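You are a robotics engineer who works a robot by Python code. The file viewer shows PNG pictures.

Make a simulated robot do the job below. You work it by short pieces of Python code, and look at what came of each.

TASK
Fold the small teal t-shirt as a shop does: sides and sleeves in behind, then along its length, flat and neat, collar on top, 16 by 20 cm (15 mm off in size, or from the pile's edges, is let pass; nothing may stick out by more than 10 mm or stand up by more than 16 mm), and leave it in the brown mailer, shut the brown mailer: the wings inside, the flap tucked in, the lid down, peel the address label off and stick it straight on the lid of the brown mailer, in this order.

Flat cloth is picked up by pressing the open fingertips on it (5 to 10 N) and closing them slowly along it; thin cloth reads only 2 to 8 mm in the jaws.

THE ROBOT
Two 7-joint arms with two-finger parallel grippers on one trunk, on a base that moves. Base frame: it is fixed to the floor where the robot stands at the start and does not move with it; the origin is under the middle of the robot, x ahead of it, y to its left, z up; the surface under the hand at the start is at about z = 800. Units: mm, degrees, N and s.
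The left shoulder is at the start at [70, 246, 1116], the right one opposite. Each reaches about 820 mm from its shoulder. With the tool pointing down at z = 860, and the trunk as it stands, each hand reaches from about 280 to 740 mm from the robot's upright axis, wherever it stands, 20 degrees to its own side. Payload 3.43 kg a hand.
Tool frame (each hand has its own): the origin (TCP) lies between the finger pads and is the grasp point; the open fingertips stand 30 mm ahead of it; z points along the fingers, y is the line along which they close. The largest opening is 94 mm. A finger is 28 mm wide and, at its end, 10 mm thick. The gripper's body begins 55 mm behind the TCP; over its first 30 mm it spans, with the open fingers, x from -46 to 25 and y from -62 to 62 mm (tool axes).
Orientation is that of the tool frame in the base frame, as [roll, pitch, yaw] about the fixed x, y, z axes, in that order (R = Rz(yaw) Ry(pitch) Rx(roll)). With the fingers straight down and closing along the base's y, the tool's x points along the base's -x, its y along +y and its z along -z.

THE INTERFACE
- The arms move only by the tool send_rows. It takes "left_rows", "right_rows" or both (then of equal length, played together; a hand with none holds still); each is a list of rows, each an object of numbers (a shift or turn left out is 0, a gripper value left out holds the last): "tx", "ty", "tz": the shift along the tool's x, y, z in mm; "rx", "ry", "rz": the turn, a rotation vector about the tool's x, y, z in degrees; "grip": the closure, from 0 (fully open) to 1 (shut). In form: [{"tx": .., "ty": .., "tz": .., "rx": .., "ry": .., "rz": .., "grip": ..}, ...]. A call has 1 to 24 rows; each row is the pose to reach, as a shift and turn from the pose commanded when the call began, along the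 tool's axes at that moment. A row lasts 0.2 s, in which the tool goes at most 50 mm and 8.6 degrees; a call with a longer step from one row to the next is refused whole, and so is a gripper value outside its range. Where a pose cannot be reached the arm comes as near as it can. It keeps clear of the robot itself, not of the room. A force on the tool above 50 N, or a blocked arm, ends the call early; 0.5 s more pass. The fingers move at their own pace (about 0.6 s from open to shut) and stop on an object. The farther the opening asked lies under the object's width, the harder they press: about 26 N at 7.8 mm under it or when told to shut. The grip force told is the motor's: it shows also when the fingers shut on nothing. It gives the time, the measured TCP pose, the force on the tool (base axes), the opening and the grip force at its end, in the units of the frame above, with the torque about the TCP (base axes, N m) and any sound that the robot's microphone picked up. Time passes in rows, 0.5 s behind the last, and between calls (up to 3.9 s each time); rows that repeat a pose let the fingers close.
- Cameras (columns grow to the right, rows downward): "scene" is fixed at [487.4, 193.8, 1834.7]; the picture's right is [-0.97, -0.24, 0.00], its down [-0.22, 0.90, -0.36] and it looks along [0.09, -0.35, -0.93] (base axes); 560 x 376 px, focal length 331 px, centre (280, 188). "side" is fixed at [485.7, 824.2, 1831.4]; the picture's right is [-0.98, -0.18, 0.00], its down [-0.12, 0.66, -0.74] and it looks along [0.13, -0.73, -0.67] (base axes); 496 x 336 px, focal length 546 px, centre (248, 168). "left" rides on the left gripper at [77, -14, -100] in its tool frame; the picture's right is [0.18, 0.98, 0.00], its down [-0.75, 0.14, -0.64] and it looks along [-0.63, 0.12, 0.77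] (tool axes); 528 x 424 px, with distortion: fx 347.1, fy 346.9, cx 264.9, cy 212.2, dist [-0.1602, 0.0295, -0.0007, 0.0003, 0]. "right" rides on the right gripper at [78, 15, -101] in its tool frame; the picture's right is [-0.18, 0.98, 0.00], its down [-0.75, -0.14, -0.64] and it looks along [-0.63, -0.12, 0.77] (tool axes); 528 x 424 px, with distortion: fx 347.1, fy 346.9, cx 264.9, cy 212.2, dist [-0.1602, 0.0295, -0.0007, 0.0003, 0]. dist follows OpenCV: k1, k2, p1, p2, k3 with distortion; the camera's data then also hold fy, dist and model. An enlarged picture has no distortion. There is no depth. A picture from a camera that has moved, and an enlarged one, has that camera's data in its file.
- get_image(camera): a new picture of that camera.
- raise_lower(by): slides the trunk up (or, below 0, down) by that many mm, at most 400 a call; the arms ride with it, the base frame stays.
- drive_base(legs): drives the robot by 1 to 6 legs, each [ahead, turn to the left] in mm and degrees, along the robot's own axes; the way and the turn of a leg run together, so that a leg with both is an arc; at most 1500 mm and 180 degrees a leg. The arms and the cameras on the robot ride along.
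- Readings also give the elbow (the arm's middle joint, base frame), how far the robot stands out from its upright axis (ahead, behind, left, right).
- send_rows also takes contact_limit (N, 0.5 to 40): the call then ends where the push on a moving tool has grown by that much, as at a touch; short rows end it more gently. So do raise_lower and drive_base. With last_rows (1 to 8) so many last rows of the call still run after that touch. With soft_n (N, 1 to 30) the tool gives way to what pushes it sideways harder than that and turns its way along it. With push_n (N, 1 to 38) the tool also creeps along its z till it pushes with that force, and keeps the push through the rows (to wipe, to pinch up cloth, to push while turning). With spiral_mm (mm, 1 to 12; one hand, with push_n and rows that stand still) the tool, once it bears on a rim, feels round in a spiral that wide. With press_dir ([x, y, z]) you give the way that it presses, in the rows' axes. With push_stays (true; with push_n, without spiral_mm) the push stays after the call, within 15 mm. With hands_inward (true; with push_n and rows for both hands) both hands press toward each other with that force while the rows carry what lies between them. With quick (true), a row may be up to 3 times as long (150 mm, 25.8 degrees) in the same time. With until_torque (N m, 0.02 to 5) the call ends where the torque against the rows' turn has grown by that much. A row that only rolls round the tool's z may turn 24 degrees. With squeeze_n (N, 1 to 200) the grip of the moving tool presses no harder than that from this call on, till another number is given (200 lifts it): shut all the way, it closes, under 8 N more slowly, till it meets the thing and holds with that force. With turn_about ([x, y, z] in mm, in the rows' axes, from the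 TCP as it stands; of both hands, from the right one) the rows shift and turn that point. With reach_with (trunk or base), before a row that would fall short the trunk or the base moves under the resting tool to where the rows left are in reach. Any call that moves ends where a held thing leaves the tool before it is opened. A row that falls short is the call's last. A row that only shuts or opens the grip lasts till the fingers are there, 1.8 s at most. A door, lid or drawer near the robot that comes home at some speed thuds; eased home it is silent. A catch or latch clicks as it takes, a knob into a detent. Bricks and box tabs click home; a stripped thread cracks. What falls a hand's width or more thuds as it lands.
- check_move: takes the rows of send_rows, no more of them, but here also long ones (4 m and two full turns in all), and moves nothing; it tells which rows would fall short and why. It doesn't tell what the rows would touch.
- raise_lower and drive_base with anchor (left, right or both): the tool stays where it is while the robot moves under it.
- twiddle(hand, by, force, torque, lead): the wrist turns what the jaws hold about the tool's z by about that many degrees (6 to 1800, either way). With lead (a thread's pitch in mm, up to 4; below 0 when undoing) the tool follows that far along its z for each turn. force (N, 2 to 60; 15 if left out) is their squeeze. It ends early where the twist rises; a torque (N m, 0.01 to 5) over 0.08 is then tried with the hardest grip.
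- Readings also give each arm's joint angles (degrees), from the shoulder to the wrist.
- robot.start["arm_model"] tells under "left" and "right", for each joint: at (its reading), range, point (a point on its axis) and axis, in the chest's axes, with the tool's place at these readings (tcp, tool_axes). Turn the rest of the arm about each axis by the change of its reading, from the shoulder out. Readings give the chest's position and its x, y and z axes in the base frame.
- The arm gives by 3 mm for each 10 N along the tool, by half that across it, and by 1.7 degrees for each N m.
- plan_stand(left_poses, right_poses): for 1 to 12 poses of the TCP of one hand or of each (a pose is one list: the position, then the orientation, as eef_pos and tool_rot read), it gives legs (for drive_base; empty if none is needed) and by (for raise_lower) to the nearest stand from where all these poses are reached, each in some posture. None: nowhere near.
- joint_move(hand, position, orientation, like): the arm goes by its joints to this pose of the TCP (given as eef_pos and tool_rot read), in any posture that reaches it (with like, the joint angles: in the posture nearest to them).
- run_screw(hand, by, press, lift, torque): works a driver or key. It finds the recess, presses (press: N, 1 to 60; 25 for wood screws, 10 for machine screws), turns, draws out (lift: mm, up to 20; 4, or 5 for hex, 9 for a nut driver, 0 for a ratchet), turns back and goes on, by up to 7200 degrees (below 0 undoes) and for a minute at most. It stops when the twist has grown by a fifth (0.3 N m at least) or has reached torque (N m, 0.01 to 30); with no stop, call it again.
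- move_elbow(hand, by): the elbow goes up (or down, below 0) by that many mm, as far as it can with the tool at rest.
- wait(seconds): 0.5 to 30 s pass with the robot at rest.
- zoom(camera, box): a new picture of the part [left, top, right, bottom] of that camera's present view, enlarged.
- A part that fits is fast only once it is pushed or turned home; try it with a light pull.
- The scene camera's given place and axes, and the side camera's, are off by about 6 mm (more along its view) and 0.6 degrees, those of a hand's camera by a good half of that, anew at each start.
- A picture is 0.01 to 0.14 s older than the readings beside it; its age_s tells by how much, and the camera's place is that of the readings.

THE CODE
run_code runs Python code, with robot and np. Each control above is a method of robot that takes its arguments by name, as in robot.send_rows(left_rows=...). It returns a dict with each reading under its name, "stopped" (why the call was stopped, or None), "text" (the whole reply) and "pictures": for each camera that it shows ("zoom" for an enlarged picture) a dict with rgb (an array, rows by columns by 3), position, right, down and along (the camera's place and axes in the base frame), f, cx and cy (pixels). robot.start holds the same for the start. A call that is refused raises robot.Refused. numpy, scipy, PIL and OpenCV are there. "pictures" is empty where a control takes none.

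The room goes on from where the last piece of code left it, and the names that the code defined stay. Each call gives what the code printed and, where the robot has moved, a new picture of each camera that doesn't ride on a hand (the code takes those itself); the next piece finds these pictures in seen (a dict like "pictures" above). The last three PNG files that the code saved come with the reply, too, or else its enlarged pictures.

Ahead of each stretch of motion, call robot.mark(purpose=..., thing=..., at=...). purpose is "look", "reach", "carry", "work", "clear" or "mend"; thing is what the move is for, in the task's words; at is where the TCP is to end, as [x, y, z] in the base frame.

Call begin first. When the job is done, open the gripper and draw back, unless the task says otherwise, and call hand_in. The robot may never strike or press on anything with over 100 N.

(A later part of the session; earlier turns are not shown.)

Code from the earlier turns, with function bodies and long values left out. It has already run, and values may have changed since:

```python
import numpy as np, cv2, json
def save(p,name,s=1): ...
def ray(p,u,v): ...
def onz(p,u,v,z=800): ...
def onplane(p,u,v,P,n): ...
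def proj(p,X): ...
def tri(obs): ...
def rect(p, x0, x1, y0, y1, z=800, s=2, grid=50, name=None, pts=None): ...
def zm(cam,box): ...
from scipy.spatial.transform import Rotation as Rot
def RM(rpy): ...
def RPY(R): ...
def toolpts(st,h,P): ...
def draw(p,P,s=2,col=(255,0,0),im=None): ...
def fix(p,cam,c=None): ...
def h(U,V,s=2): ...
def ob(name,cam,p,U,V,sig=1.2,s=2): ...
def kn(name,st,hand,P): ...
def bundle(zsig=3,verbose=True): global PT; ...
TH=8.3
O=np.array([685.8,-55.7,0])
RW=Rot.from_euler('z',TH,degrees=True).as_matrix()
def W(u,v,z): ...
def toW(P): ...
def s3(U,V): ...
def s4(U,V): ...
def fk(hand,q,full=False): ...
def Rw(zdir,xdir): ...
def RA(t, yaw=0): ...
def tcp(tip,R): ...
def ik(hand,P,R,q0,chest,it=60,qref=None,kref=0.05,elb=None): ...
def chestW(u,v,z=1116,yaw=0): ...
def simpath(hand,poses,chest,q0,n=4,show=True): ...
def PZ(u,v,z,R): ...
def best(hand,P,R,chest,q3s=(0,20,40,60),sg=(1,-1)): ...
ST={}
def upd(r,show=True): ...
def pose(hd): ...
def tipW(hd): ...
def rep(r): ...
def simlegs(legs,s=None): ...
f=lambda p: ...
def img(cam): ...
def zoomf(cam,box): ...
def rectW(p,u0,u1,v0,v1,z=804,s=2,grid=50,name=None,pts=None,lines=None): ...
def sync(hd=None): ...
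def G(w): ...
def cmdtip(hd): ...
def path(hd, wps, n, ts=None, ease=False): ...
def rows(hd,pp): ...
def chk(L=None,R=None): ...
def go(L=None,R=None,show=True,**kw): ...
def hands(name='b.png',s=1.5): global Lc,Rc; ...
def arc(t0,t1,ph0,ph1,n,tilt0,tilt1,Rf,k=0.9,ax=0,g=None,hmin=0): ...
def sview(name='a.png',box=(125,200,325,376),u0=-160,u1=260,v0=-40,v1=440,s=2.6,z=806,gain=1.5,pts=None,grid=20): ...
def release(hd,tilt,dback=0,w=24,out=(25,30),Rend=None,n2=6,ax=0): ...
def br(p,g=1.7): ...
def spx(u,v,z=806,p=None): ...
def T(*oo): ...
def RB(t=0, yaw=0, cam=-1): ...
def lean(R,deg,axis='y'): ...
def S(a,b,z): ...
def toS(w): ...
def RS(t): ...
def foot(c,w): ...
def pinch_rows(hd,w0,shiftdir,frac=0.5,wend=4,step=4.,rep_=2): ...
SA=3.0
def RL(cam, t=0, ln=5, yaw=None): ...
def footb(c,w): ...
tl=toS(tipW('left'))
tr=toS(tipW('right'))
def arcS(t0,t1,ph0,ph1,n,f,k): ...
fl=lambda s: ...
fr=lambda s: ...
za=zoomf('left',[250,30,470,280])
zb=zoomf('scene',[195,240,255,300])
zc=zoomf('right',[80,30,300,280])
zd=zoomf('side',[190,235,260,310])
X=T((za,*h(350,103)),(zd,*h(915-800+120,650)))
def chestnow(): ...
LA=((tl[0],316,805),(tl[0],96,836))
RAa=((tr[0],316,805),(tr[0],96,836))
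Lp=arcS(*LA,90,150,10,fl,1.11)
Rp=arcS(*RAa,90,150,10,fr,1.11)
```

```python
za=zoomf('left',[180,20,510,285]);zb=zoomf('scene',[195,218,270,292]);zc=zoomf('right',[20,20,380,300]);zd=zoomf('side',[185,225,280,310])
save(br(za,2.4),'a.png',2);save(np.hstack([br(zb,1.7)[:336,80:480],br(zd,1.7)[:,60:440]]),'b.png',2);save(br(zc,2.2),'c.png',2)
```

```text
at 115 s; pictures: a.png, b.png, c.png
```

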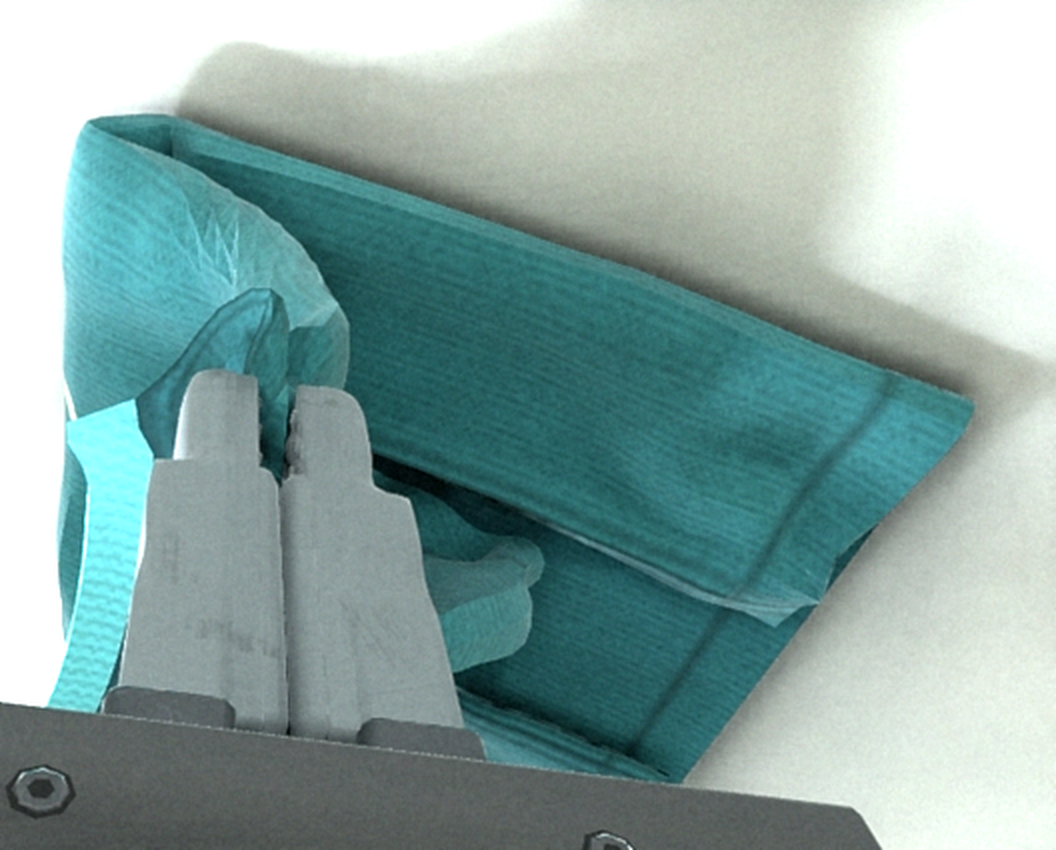

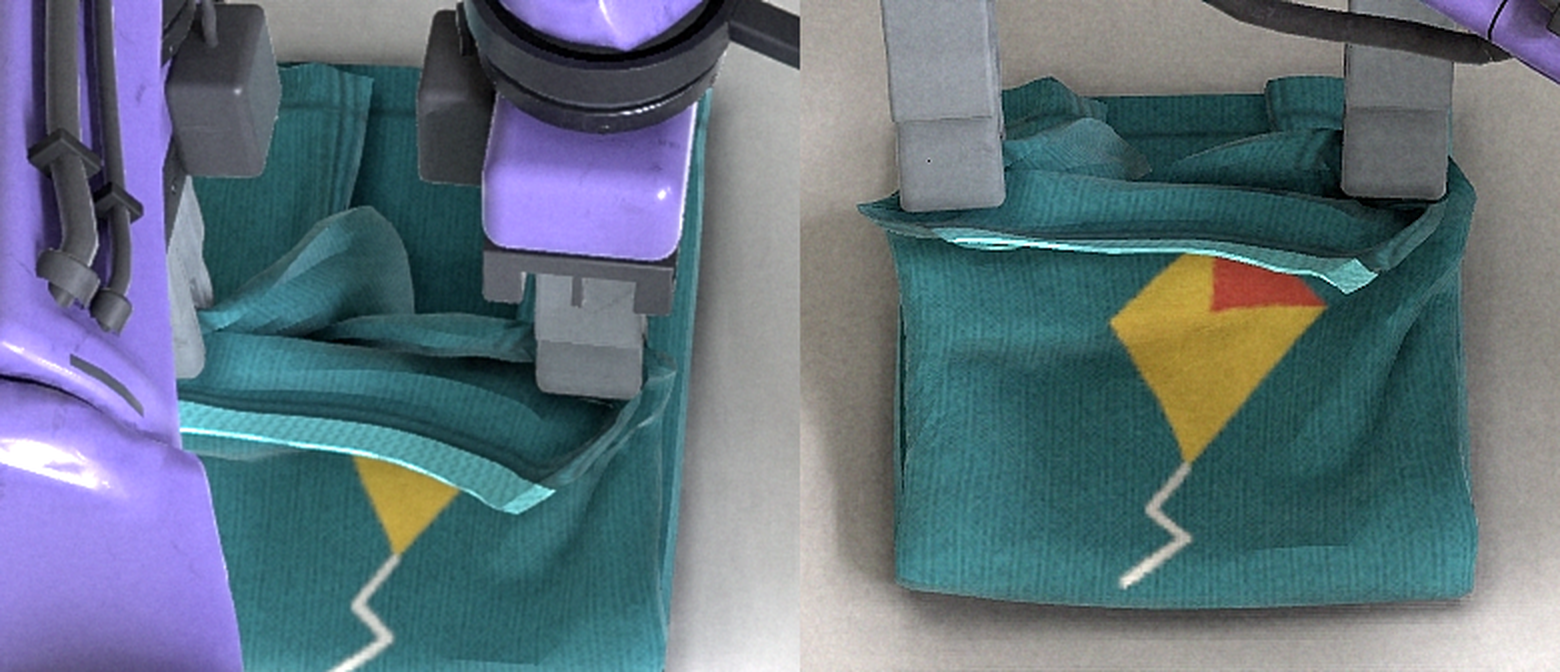

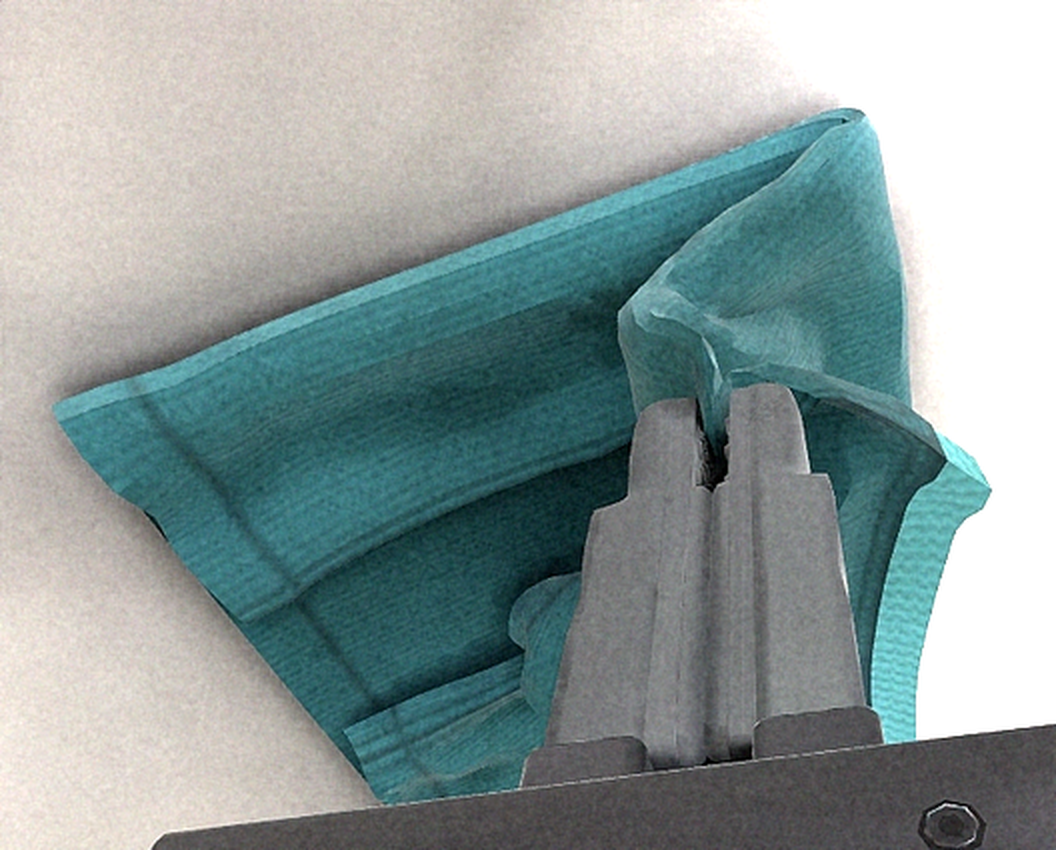

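```python
for oo in [((za,*h(540,555)),(zc,*h(515,615))),((za,*h(520,640)),(zb,*h(365+160,207))),((za,*h(780,625)),(zc,*h(343,730))),((za,*h(90,122)),(zd,*h(897-800+120,578))),((zc,*h(862,115)),(zd,*h(1476-800+120,560)))]:
    print(toS(T(*oo)).round(1))
print('hem',toS(toW(onz(za,*h(973,405),809))).round(1),toS(toW(onz(za,*h(740,715),803))).round(1),toS(toW(onz(zc,*h(290,680),803))).round(1),toS(toW(onz(zc,*h(52,408),809))).round(1))
```

```text
[  9.5  72.1 807.4] [0.1, 0.1]
[ 12.   66.5 807.4]
[ 12.   65.7 844.8] [2.5, 2.5]
[ 14.2  60.  844.8]
[ 21.6  19.1 808.6] [0.3, 0.3]
[ 21.3  13.  808.6]
[ 66.8 200.  822.2] [0.3, 0.3]
[ 75.9 191.2 822.2]
[-92.7 185.4 818.1] [0.1, 0.1]
[-84.1 185.1 818.1]
hem [ 79.    9.7 809. ] [ -9.6   6.7 803. ] [  3.    8.4 803. ] [-83.1   7.3 809. ]
at 115 s; pictures: none, as the robot has not moved
```

```python
robot.mark(purpose='mend',thing='teal t-shirt: lay the drooping sleeve back',at=W(*S(62,280,905)).tolist())
def both(wps,n,ts=None,**k):
    Lp=path('left',[(S(tl[0]+(w[3] if len(w)>3 else 0),w[0],w[1]),RL(1,w[2],3),None) for w in wps],n,ts=ts,**k)
    Rp=path('right',[(S(tr[0]+(w[3] if len(w)>3 else 0),w[0],w[1]),RL(-1,w[2],3),None) for w in wps],n,ts=ts,**k)
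    return [(a,b,None) for a,b,c in Lp],[(a,b,None) for a,b,c in Rp]
Lp,Rp=both([(140,912,22),(195,924,14),(250,908,7),(283,876,3)],16)
if chk(Lp,Rp): r=go(Lp,Rp)
def pics():
    global za,zb,zc,zd
    za=zoomf('left',[150,0,528,303]);zc=zoomf('right',[0,0,378,303])
    save(np.hstack([br(za,2.0),br(zc,2.0)]),'b.png',1.5)
    zb=zoomf('scene',[170,205,290,335]);zd=zoomf('side',[170,215,310,336])
    save(np.hstack([br(zb,1.6)[:336,60:500],br(zd,1.6)[:,40:460]]),'a.png',1.8)
pics()
```

```text
every row is in reach
t 120.4 stopped: None base [181.1, 102.7, -21.1] chest z 1164.8
  extra {"left joints allow a turn about the tool's z of": [90.0, -350.0], "right joints allow a turn about the tool's z of": [80.0, -70.0]}
  left tip [ 47.8 290.9 876.4] z [-0.06  0.05 -1.  ] x [ 1.    0.06 -0.05] F [-0.3  0.1 -0.5] w 4.8 gf 26.2 q [130, 61, 31, 116, -57, -79, -83] elb [ -57.  558. 1245.]
  right tip [-75.5 284.  876.5] z [ 0.05  0.06 -1.  ] x [-1.   -0.05 -0.05] F [-0.1 -0.4  0.1] w 3.8 gf 25.6 q [85, -23, 82, 72, -66, -94, 92] elb [-247.  -21. 1139.]
at 120 s; pictures: scene, side, b.png, a.png
```

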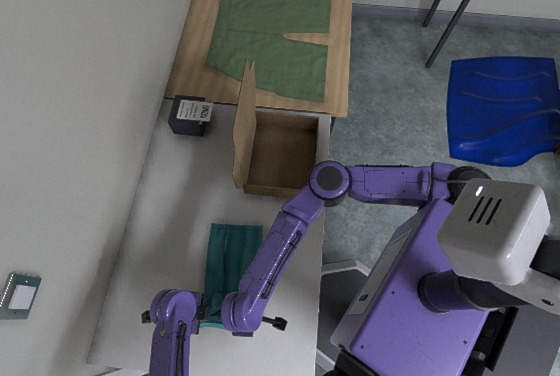

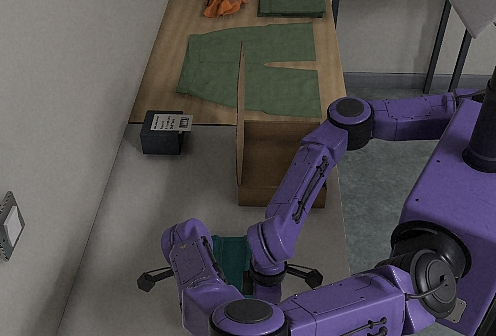

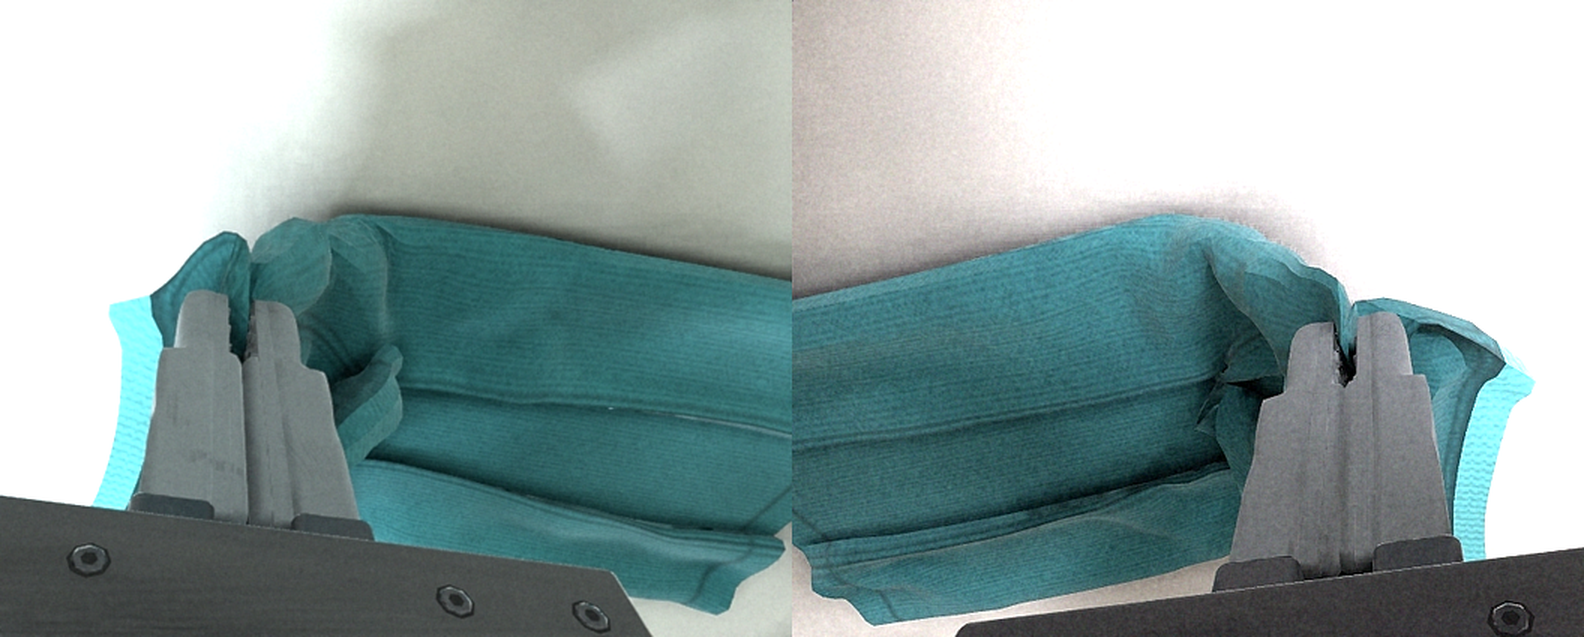

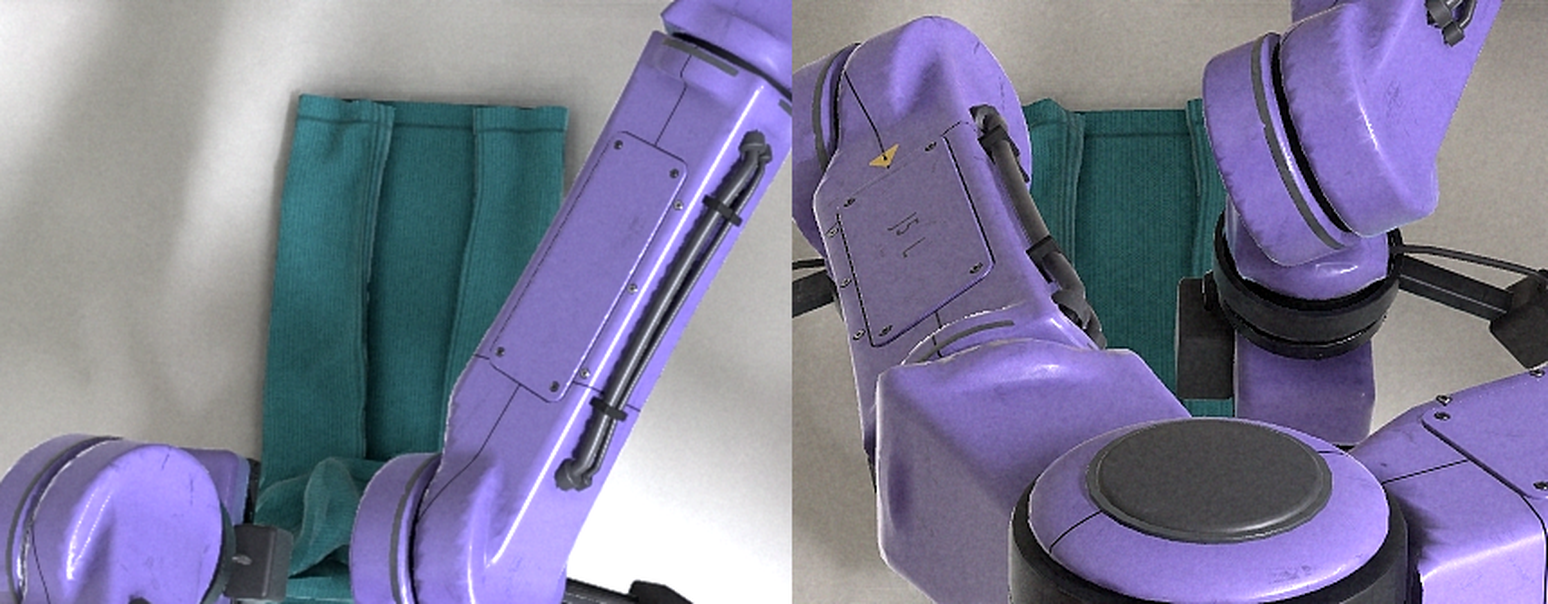

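```python
za=zoomf('left',[240,80,420,260]);zc=zoomf('right',[130,80,320,270]);zb=zoomf('scene',[200,280,250,335])
save(np.hstack([br(za,2.3),br(zc,2.3)]),'b.png',1.5);save(br(zb,1.7),'a.png',2)
Sx=sview(box=(165,205,295,368),u0=-130,u1=130,name='c.png');
```

```text
at 120 s; pictures: b.png, a.png, c.png
```

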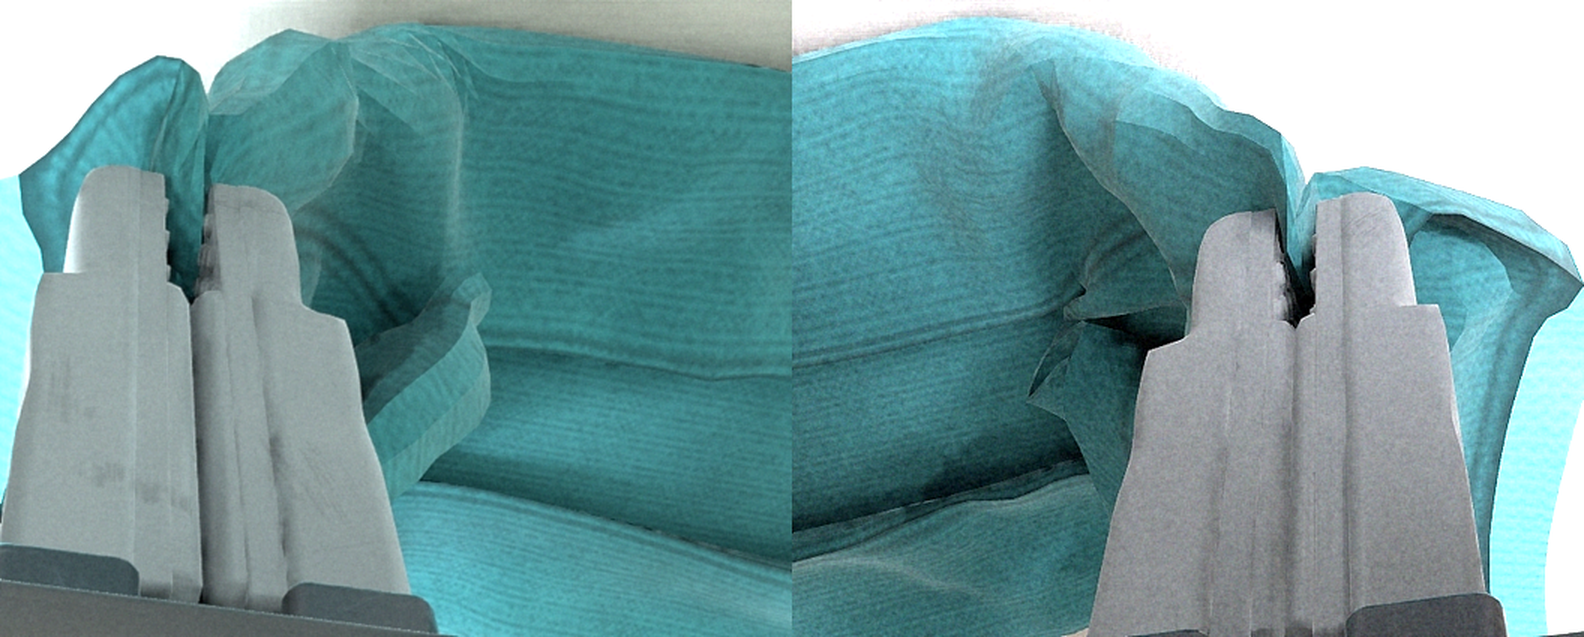

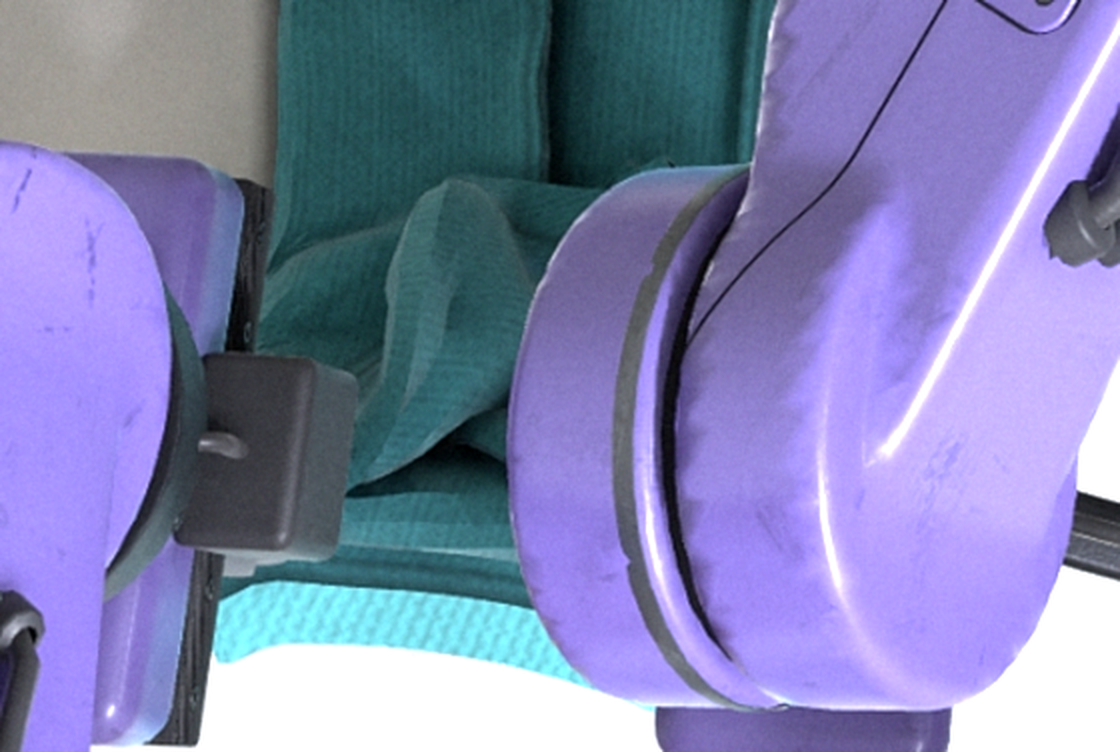

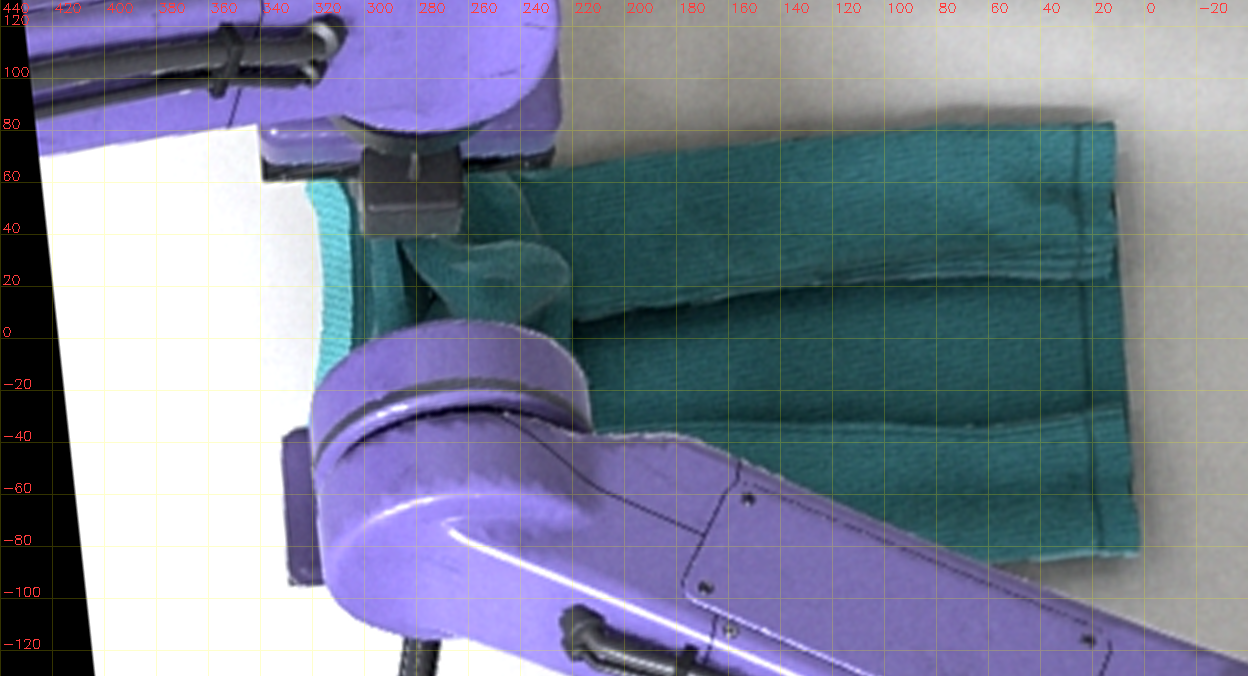

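```python
robot.mark(purpose='work',thing='teal t-shirt: fold the collar half onto the hem half',at=W(*S(62,80,860)).tolist())
Lp,Rp=both([(255,864,10),(205,857,20),(150,853,28)],16)
if chk(Lp,Rp): r=go(Lp,Rp)
pics()
```

```text
every row is in reach
t 124.2 stopped: None base [181.1, 102.7, -21.1] chest z 1165.4
  extra {"left joints allow a turn about the tool's z of": [140.0, -200.0], "right joints allow a turn about the tool's z of": [180.0, -240.0]}
  left tip [ 54.5 158.2 853.4] z [-0.08  0.46 -0.88] x [ 1.    0.08 -0.05] F [-0.6  1.7 -1.5] w 4.8 gf 26.2 q [109, 14, 40, 78, -30, -97, -72] elb [ -28.  316. 1236.]
  right tip [-69.1 151.7 853.1] z [ 0.02  0.47 -0.88] x [-1.   -0.03 -0.04] F [ 0.1 -0.6  0. ] w 3.8 gf 25.8 q [71, 13, 91, 90, -68, -78, 64] elb [-316. -184. 1073.]
at 125 s; pictures: scene, side, b.png, a.png
```

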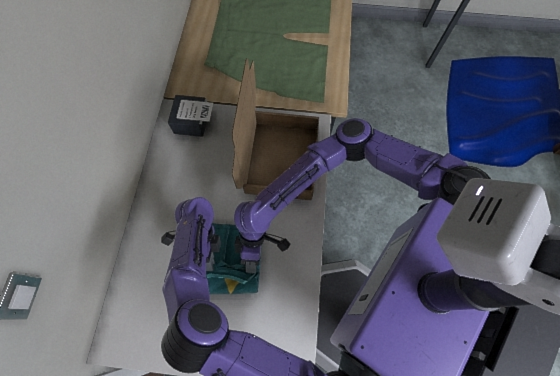

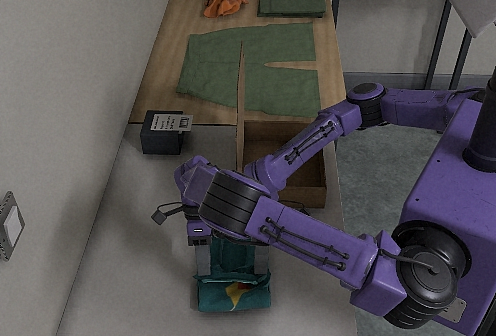

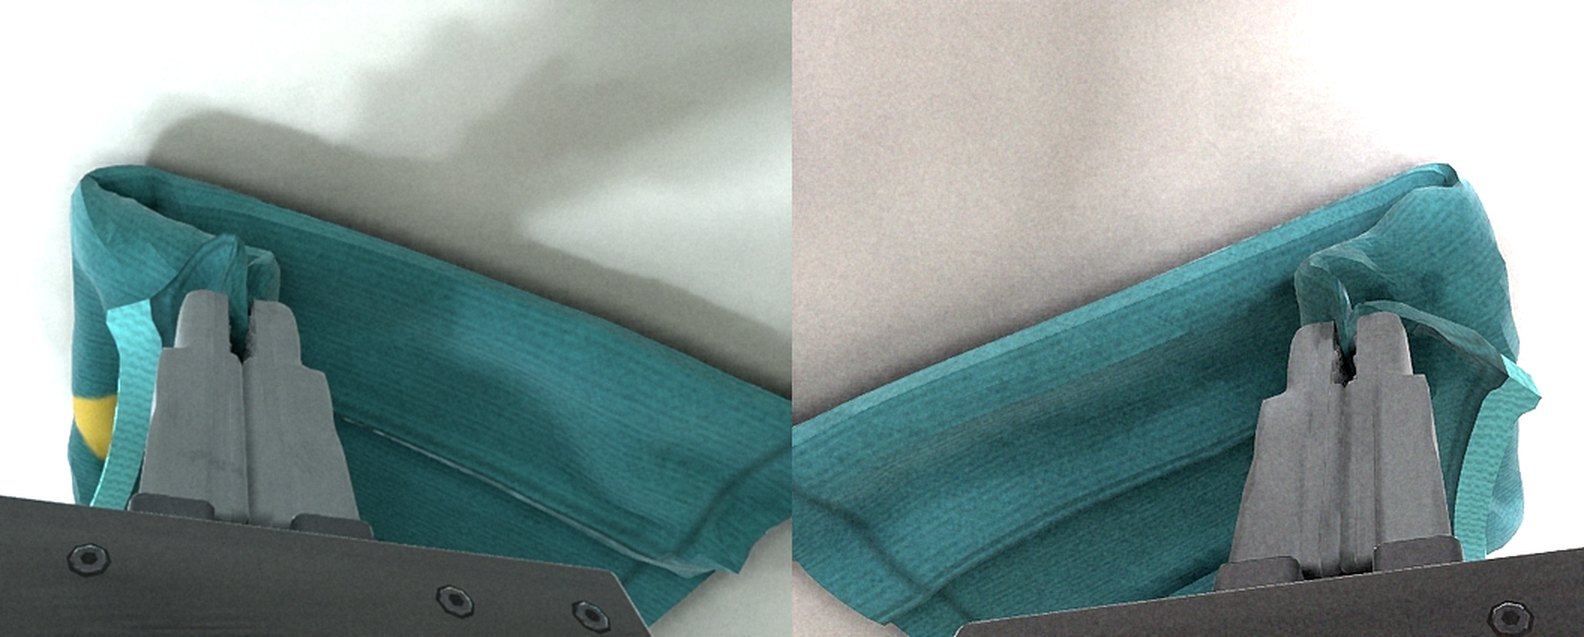

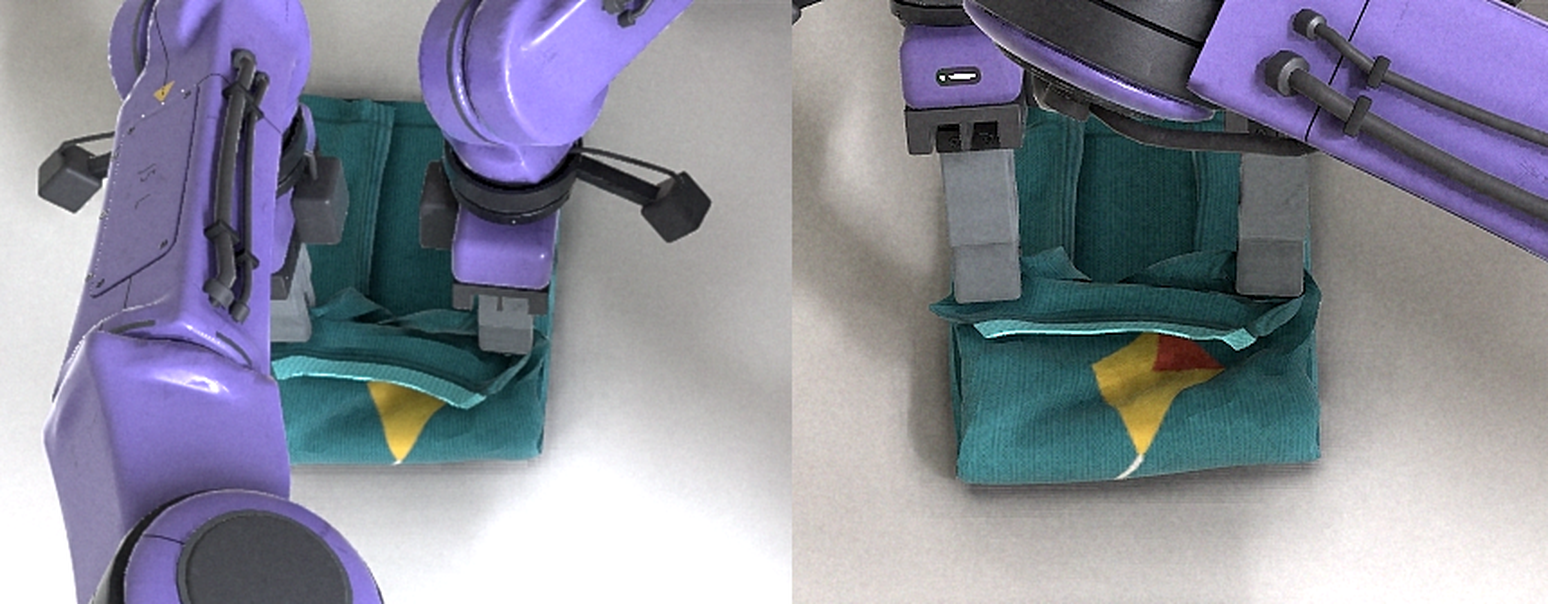

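```python
Lp,Rp=both([(120,846,32),(102,838,34)],8)
if chk(Lp,Rp): r=go(Lp,Rp)
pics()
def sviewS(name='c.png',cam='scene',box=(180,205,280,310),z=815,a0=-120,a1=120,b0=-30,b1=240,s=3.6,gain=1.6,p=None):
    global O,RW
    if p is None: p=zoomf(cam,box)
    q=dict(p);q['rgb']=br(p,gain)
    O0,RW0=O,RW
    O=W(*S(0,0,0));RW=Rot.from_euler('z',TH+SA,degrees=True).as_matrix()
    try: im=rectW(q,a0,a1,b0,b1,z=z,s=s,name=name,grid=20)
    finally: O,RW=O0,RW0
    return im
sviewS();
```

```text
every row is in reach
t 127.3 stopped: None base [181.1, 102.7, -21.1] chest z 1165.7
  extra {"left joints allow a turn about the tool's z of": [140.0, -190.0], "right joints allow a turn about the tool's z of": [200.0, -230.0]}
  left tip [ 56.6 109.8 838. ] z [-0.08  0.55 -0.83] x [ 1.    0.08 -0.04] F [-1.2  1.9 -0.4] w 4.6 gf 25.9 q [99, 0, 39, 57, -20, -109, -70] elb [ -52.  250. 1189.]
  right tip [-66.6 103.5 838.2] z [ 0.02  0.56 -0.83] x [-1.   -0.02 -0.04] F [-0.8  0.1  0.6] w 3.8 gf 26.2 q [66, 20, 95, 89, -63, -77, 52] elb [-347. -208. 1054.]
at 129 s; pictures: scene, side, b.png, a.png, c.png
```

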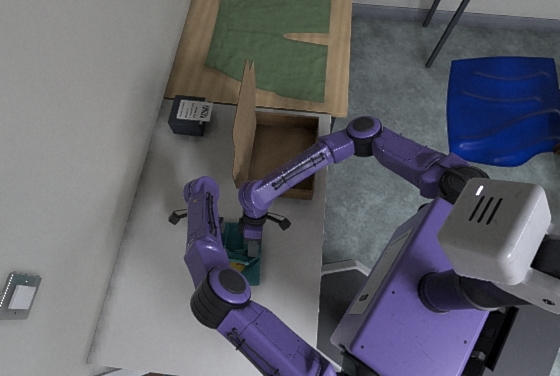

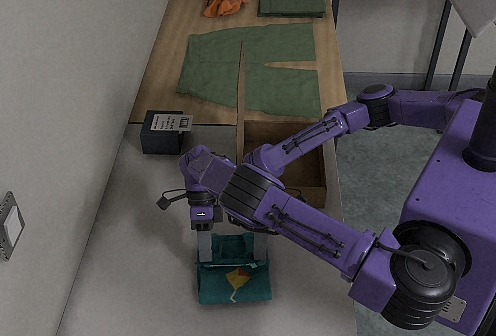

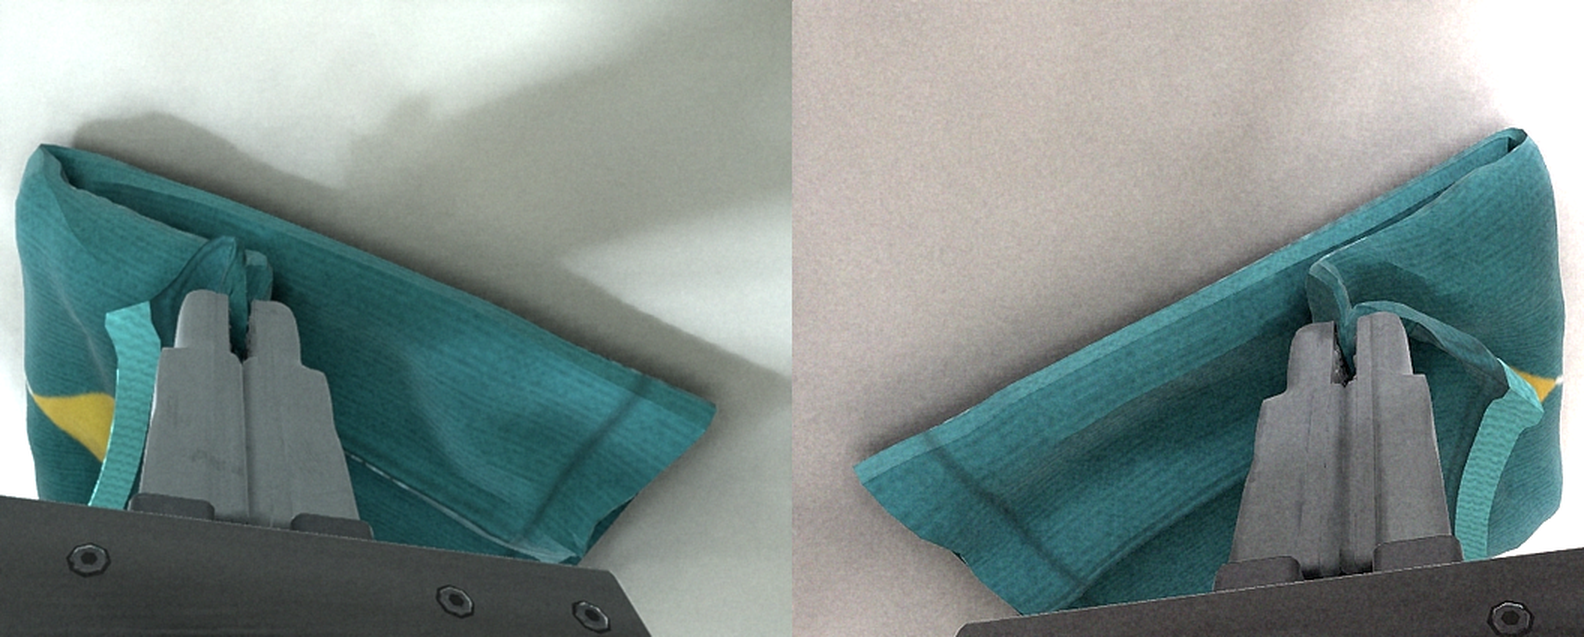

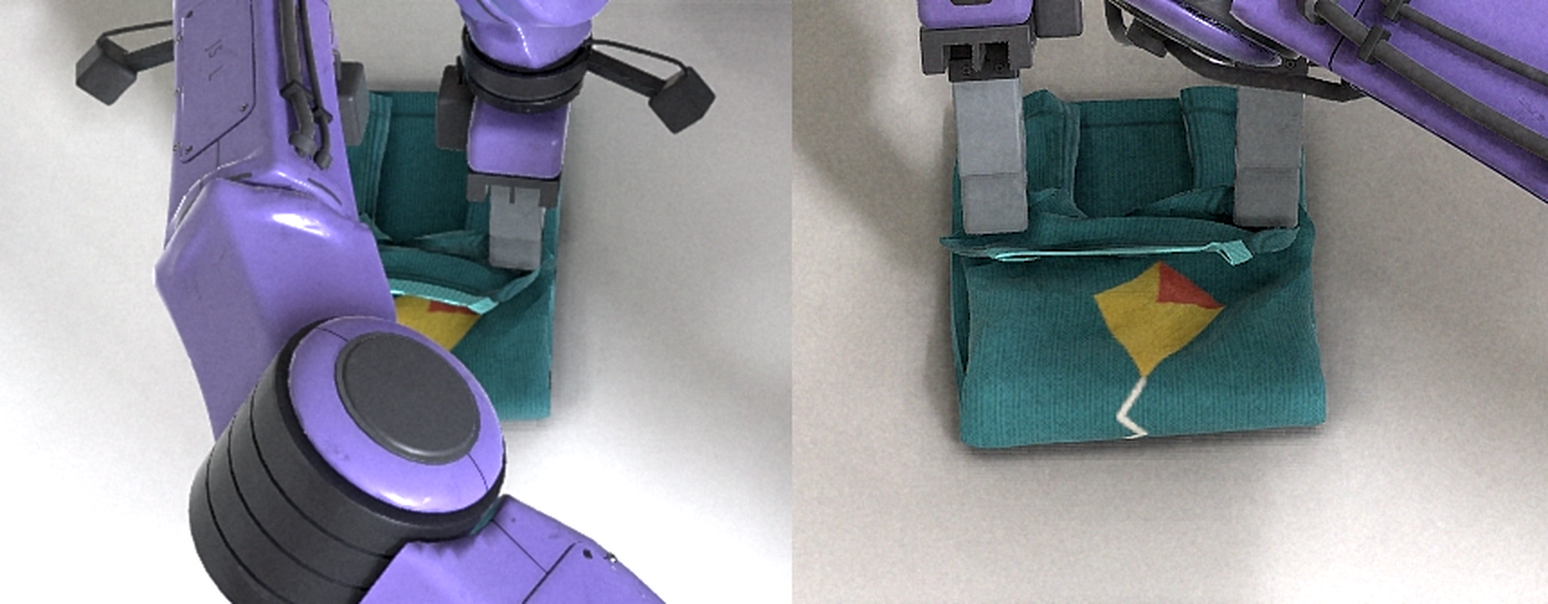

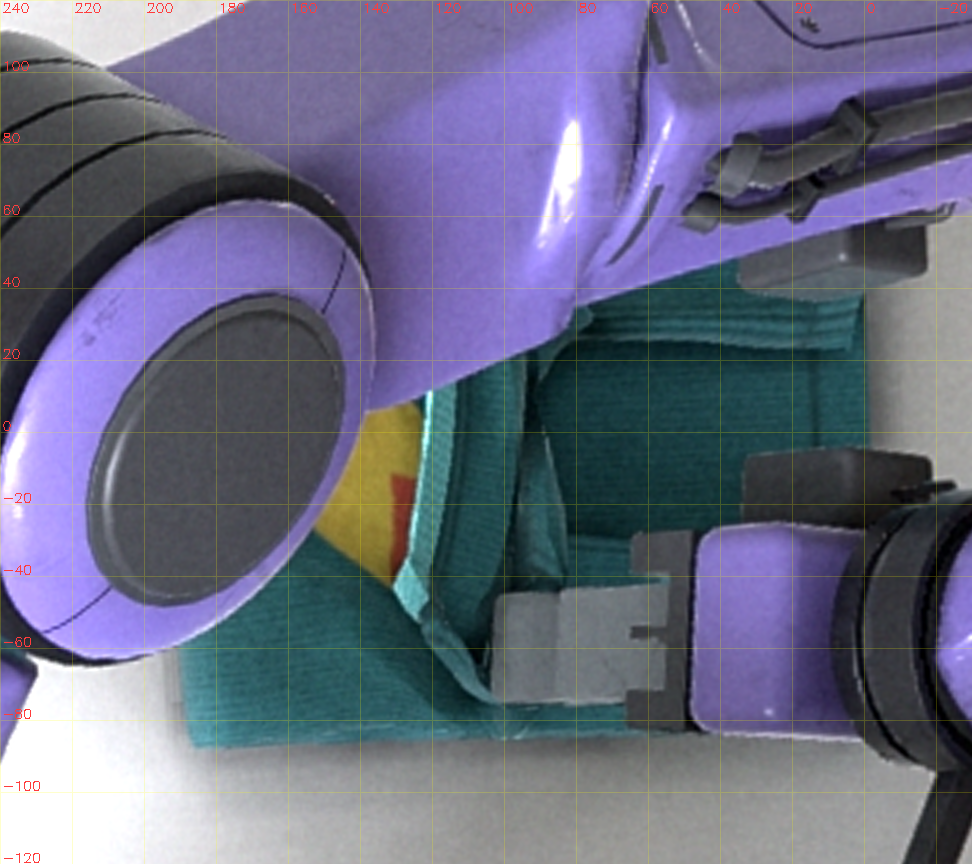

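```python
def A_(U,V): return (za,*h(U,V,1.5))
def C_(U,V): return (zc,*h(U-792,V,1.5))
def B_(U,V): return (zb,*h(U+108,V,1.8))
def D_(U,V): return (zd,*h(U-792+72,V,1.8))
def TS(n,*oo):
    X,e=tri(list(oo));X=toS(toW(X));print(n,X.round(1),e);return X
def onS(o,z): return toS(toW(onz(*o,z))).round(1)
TS('far fold',A_(42,146),D_(963,440));TS('near fold',C_(1524,132),D_(1325,412),B_(550,417))
TS('far flap corner',A_(575,562),D_(1078,108),B_(391,98))
TS('collar tip far',A_(107,311),D_(992,257));TS('collar tip near',C_(1540,402),D_(1236,265),B_(487,311))
print('hem',onS(A_(714,407),809),onS(C_(855,467),809),onS(B_(415,91),803),onS(D_(1130,99),803))
print('fold silhouette',[onS(D_(U,V),812) for U,V in[(975,447),(1130,440),(1310,424)]],onS(B_(520,420),815))
```

```text
far fold [ 72.2 196.7 811.5] [0.1, 0.1]
near fold [-87.3 185.6 812.4] [0.6, 0.3, 0.8]
far flap corner [ 25.9   2.1 805.4] [1.6, 1.0, 0.7]
collar tip far [ 60.6 130.4 853.8] [0.9, 0.9]
collar tip near [-48.3 137.6 862.8] [4.3, 4.1, 3.5]
hem [ 82.7   5.  809. ] [-81.1  -0.9 809. ] [ 11.7  -4.5 803. ] [ 2.00e-01 -6.70e+00  8.03e+02]
fold silhouette [array([ 66.5, 200.7, 812. ]), array([ -1.2, 198.2, 812. ]), array([-80.4, 191.1, 812. ])] [-71. 189. 815.]
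at 129 s; pictures: none, as the robot has not moved
```

```python
Lp=[(a,b,None) for a,b,c in path('left',[(S(62,87,836),RL(1,36,3),None)],5)]
Rp=[(a,b,None) for a,b,c in path('right',[(S(-62,94,835),RL(-1,36,3),None)],5)]
if chk(Lp,Rp): r=go(Lp,Rp)
pics()
print('hem',onS(B_(415,91),803))
sviewS(cam='side',box=(185,220,285,315),z=810);
```

```text
every row is in reach
t 134.1 stopped: None base [181.1, 102.7, -21.1] chest z 1165.7
  extra {"left joints allow a turn about the tool's z of": [140.0, -200.0], "right joints allow a turn about the tool's z of": [200.0, -230.0]}
  left tip [ 58.1  95.1 836.3] z [-0.09  0.58 -0.81] x [ 1.    0.09 -0.04] F [-1.2  2.3 -0.1] w 4.6 gf 25.8 q [95, -5, 38, 46, -16, -116, -70] elb [ -65.  230. 1167.]
  right tip [-66.4  95.3 834.5] z [ 0.02  0.59 -0.81] x [-1.   -0.02 -0.04] F [-0.5  0.3  1.1] w 3.8 gf 25.8 q [65, 21, 96, 88, -61, -76, 48] elb [-354. -212. 1049.]
hem [ 11.7  -4.5 803. ]
at 135 s; pictures: scene, side, b.png, a.png, c.png
```

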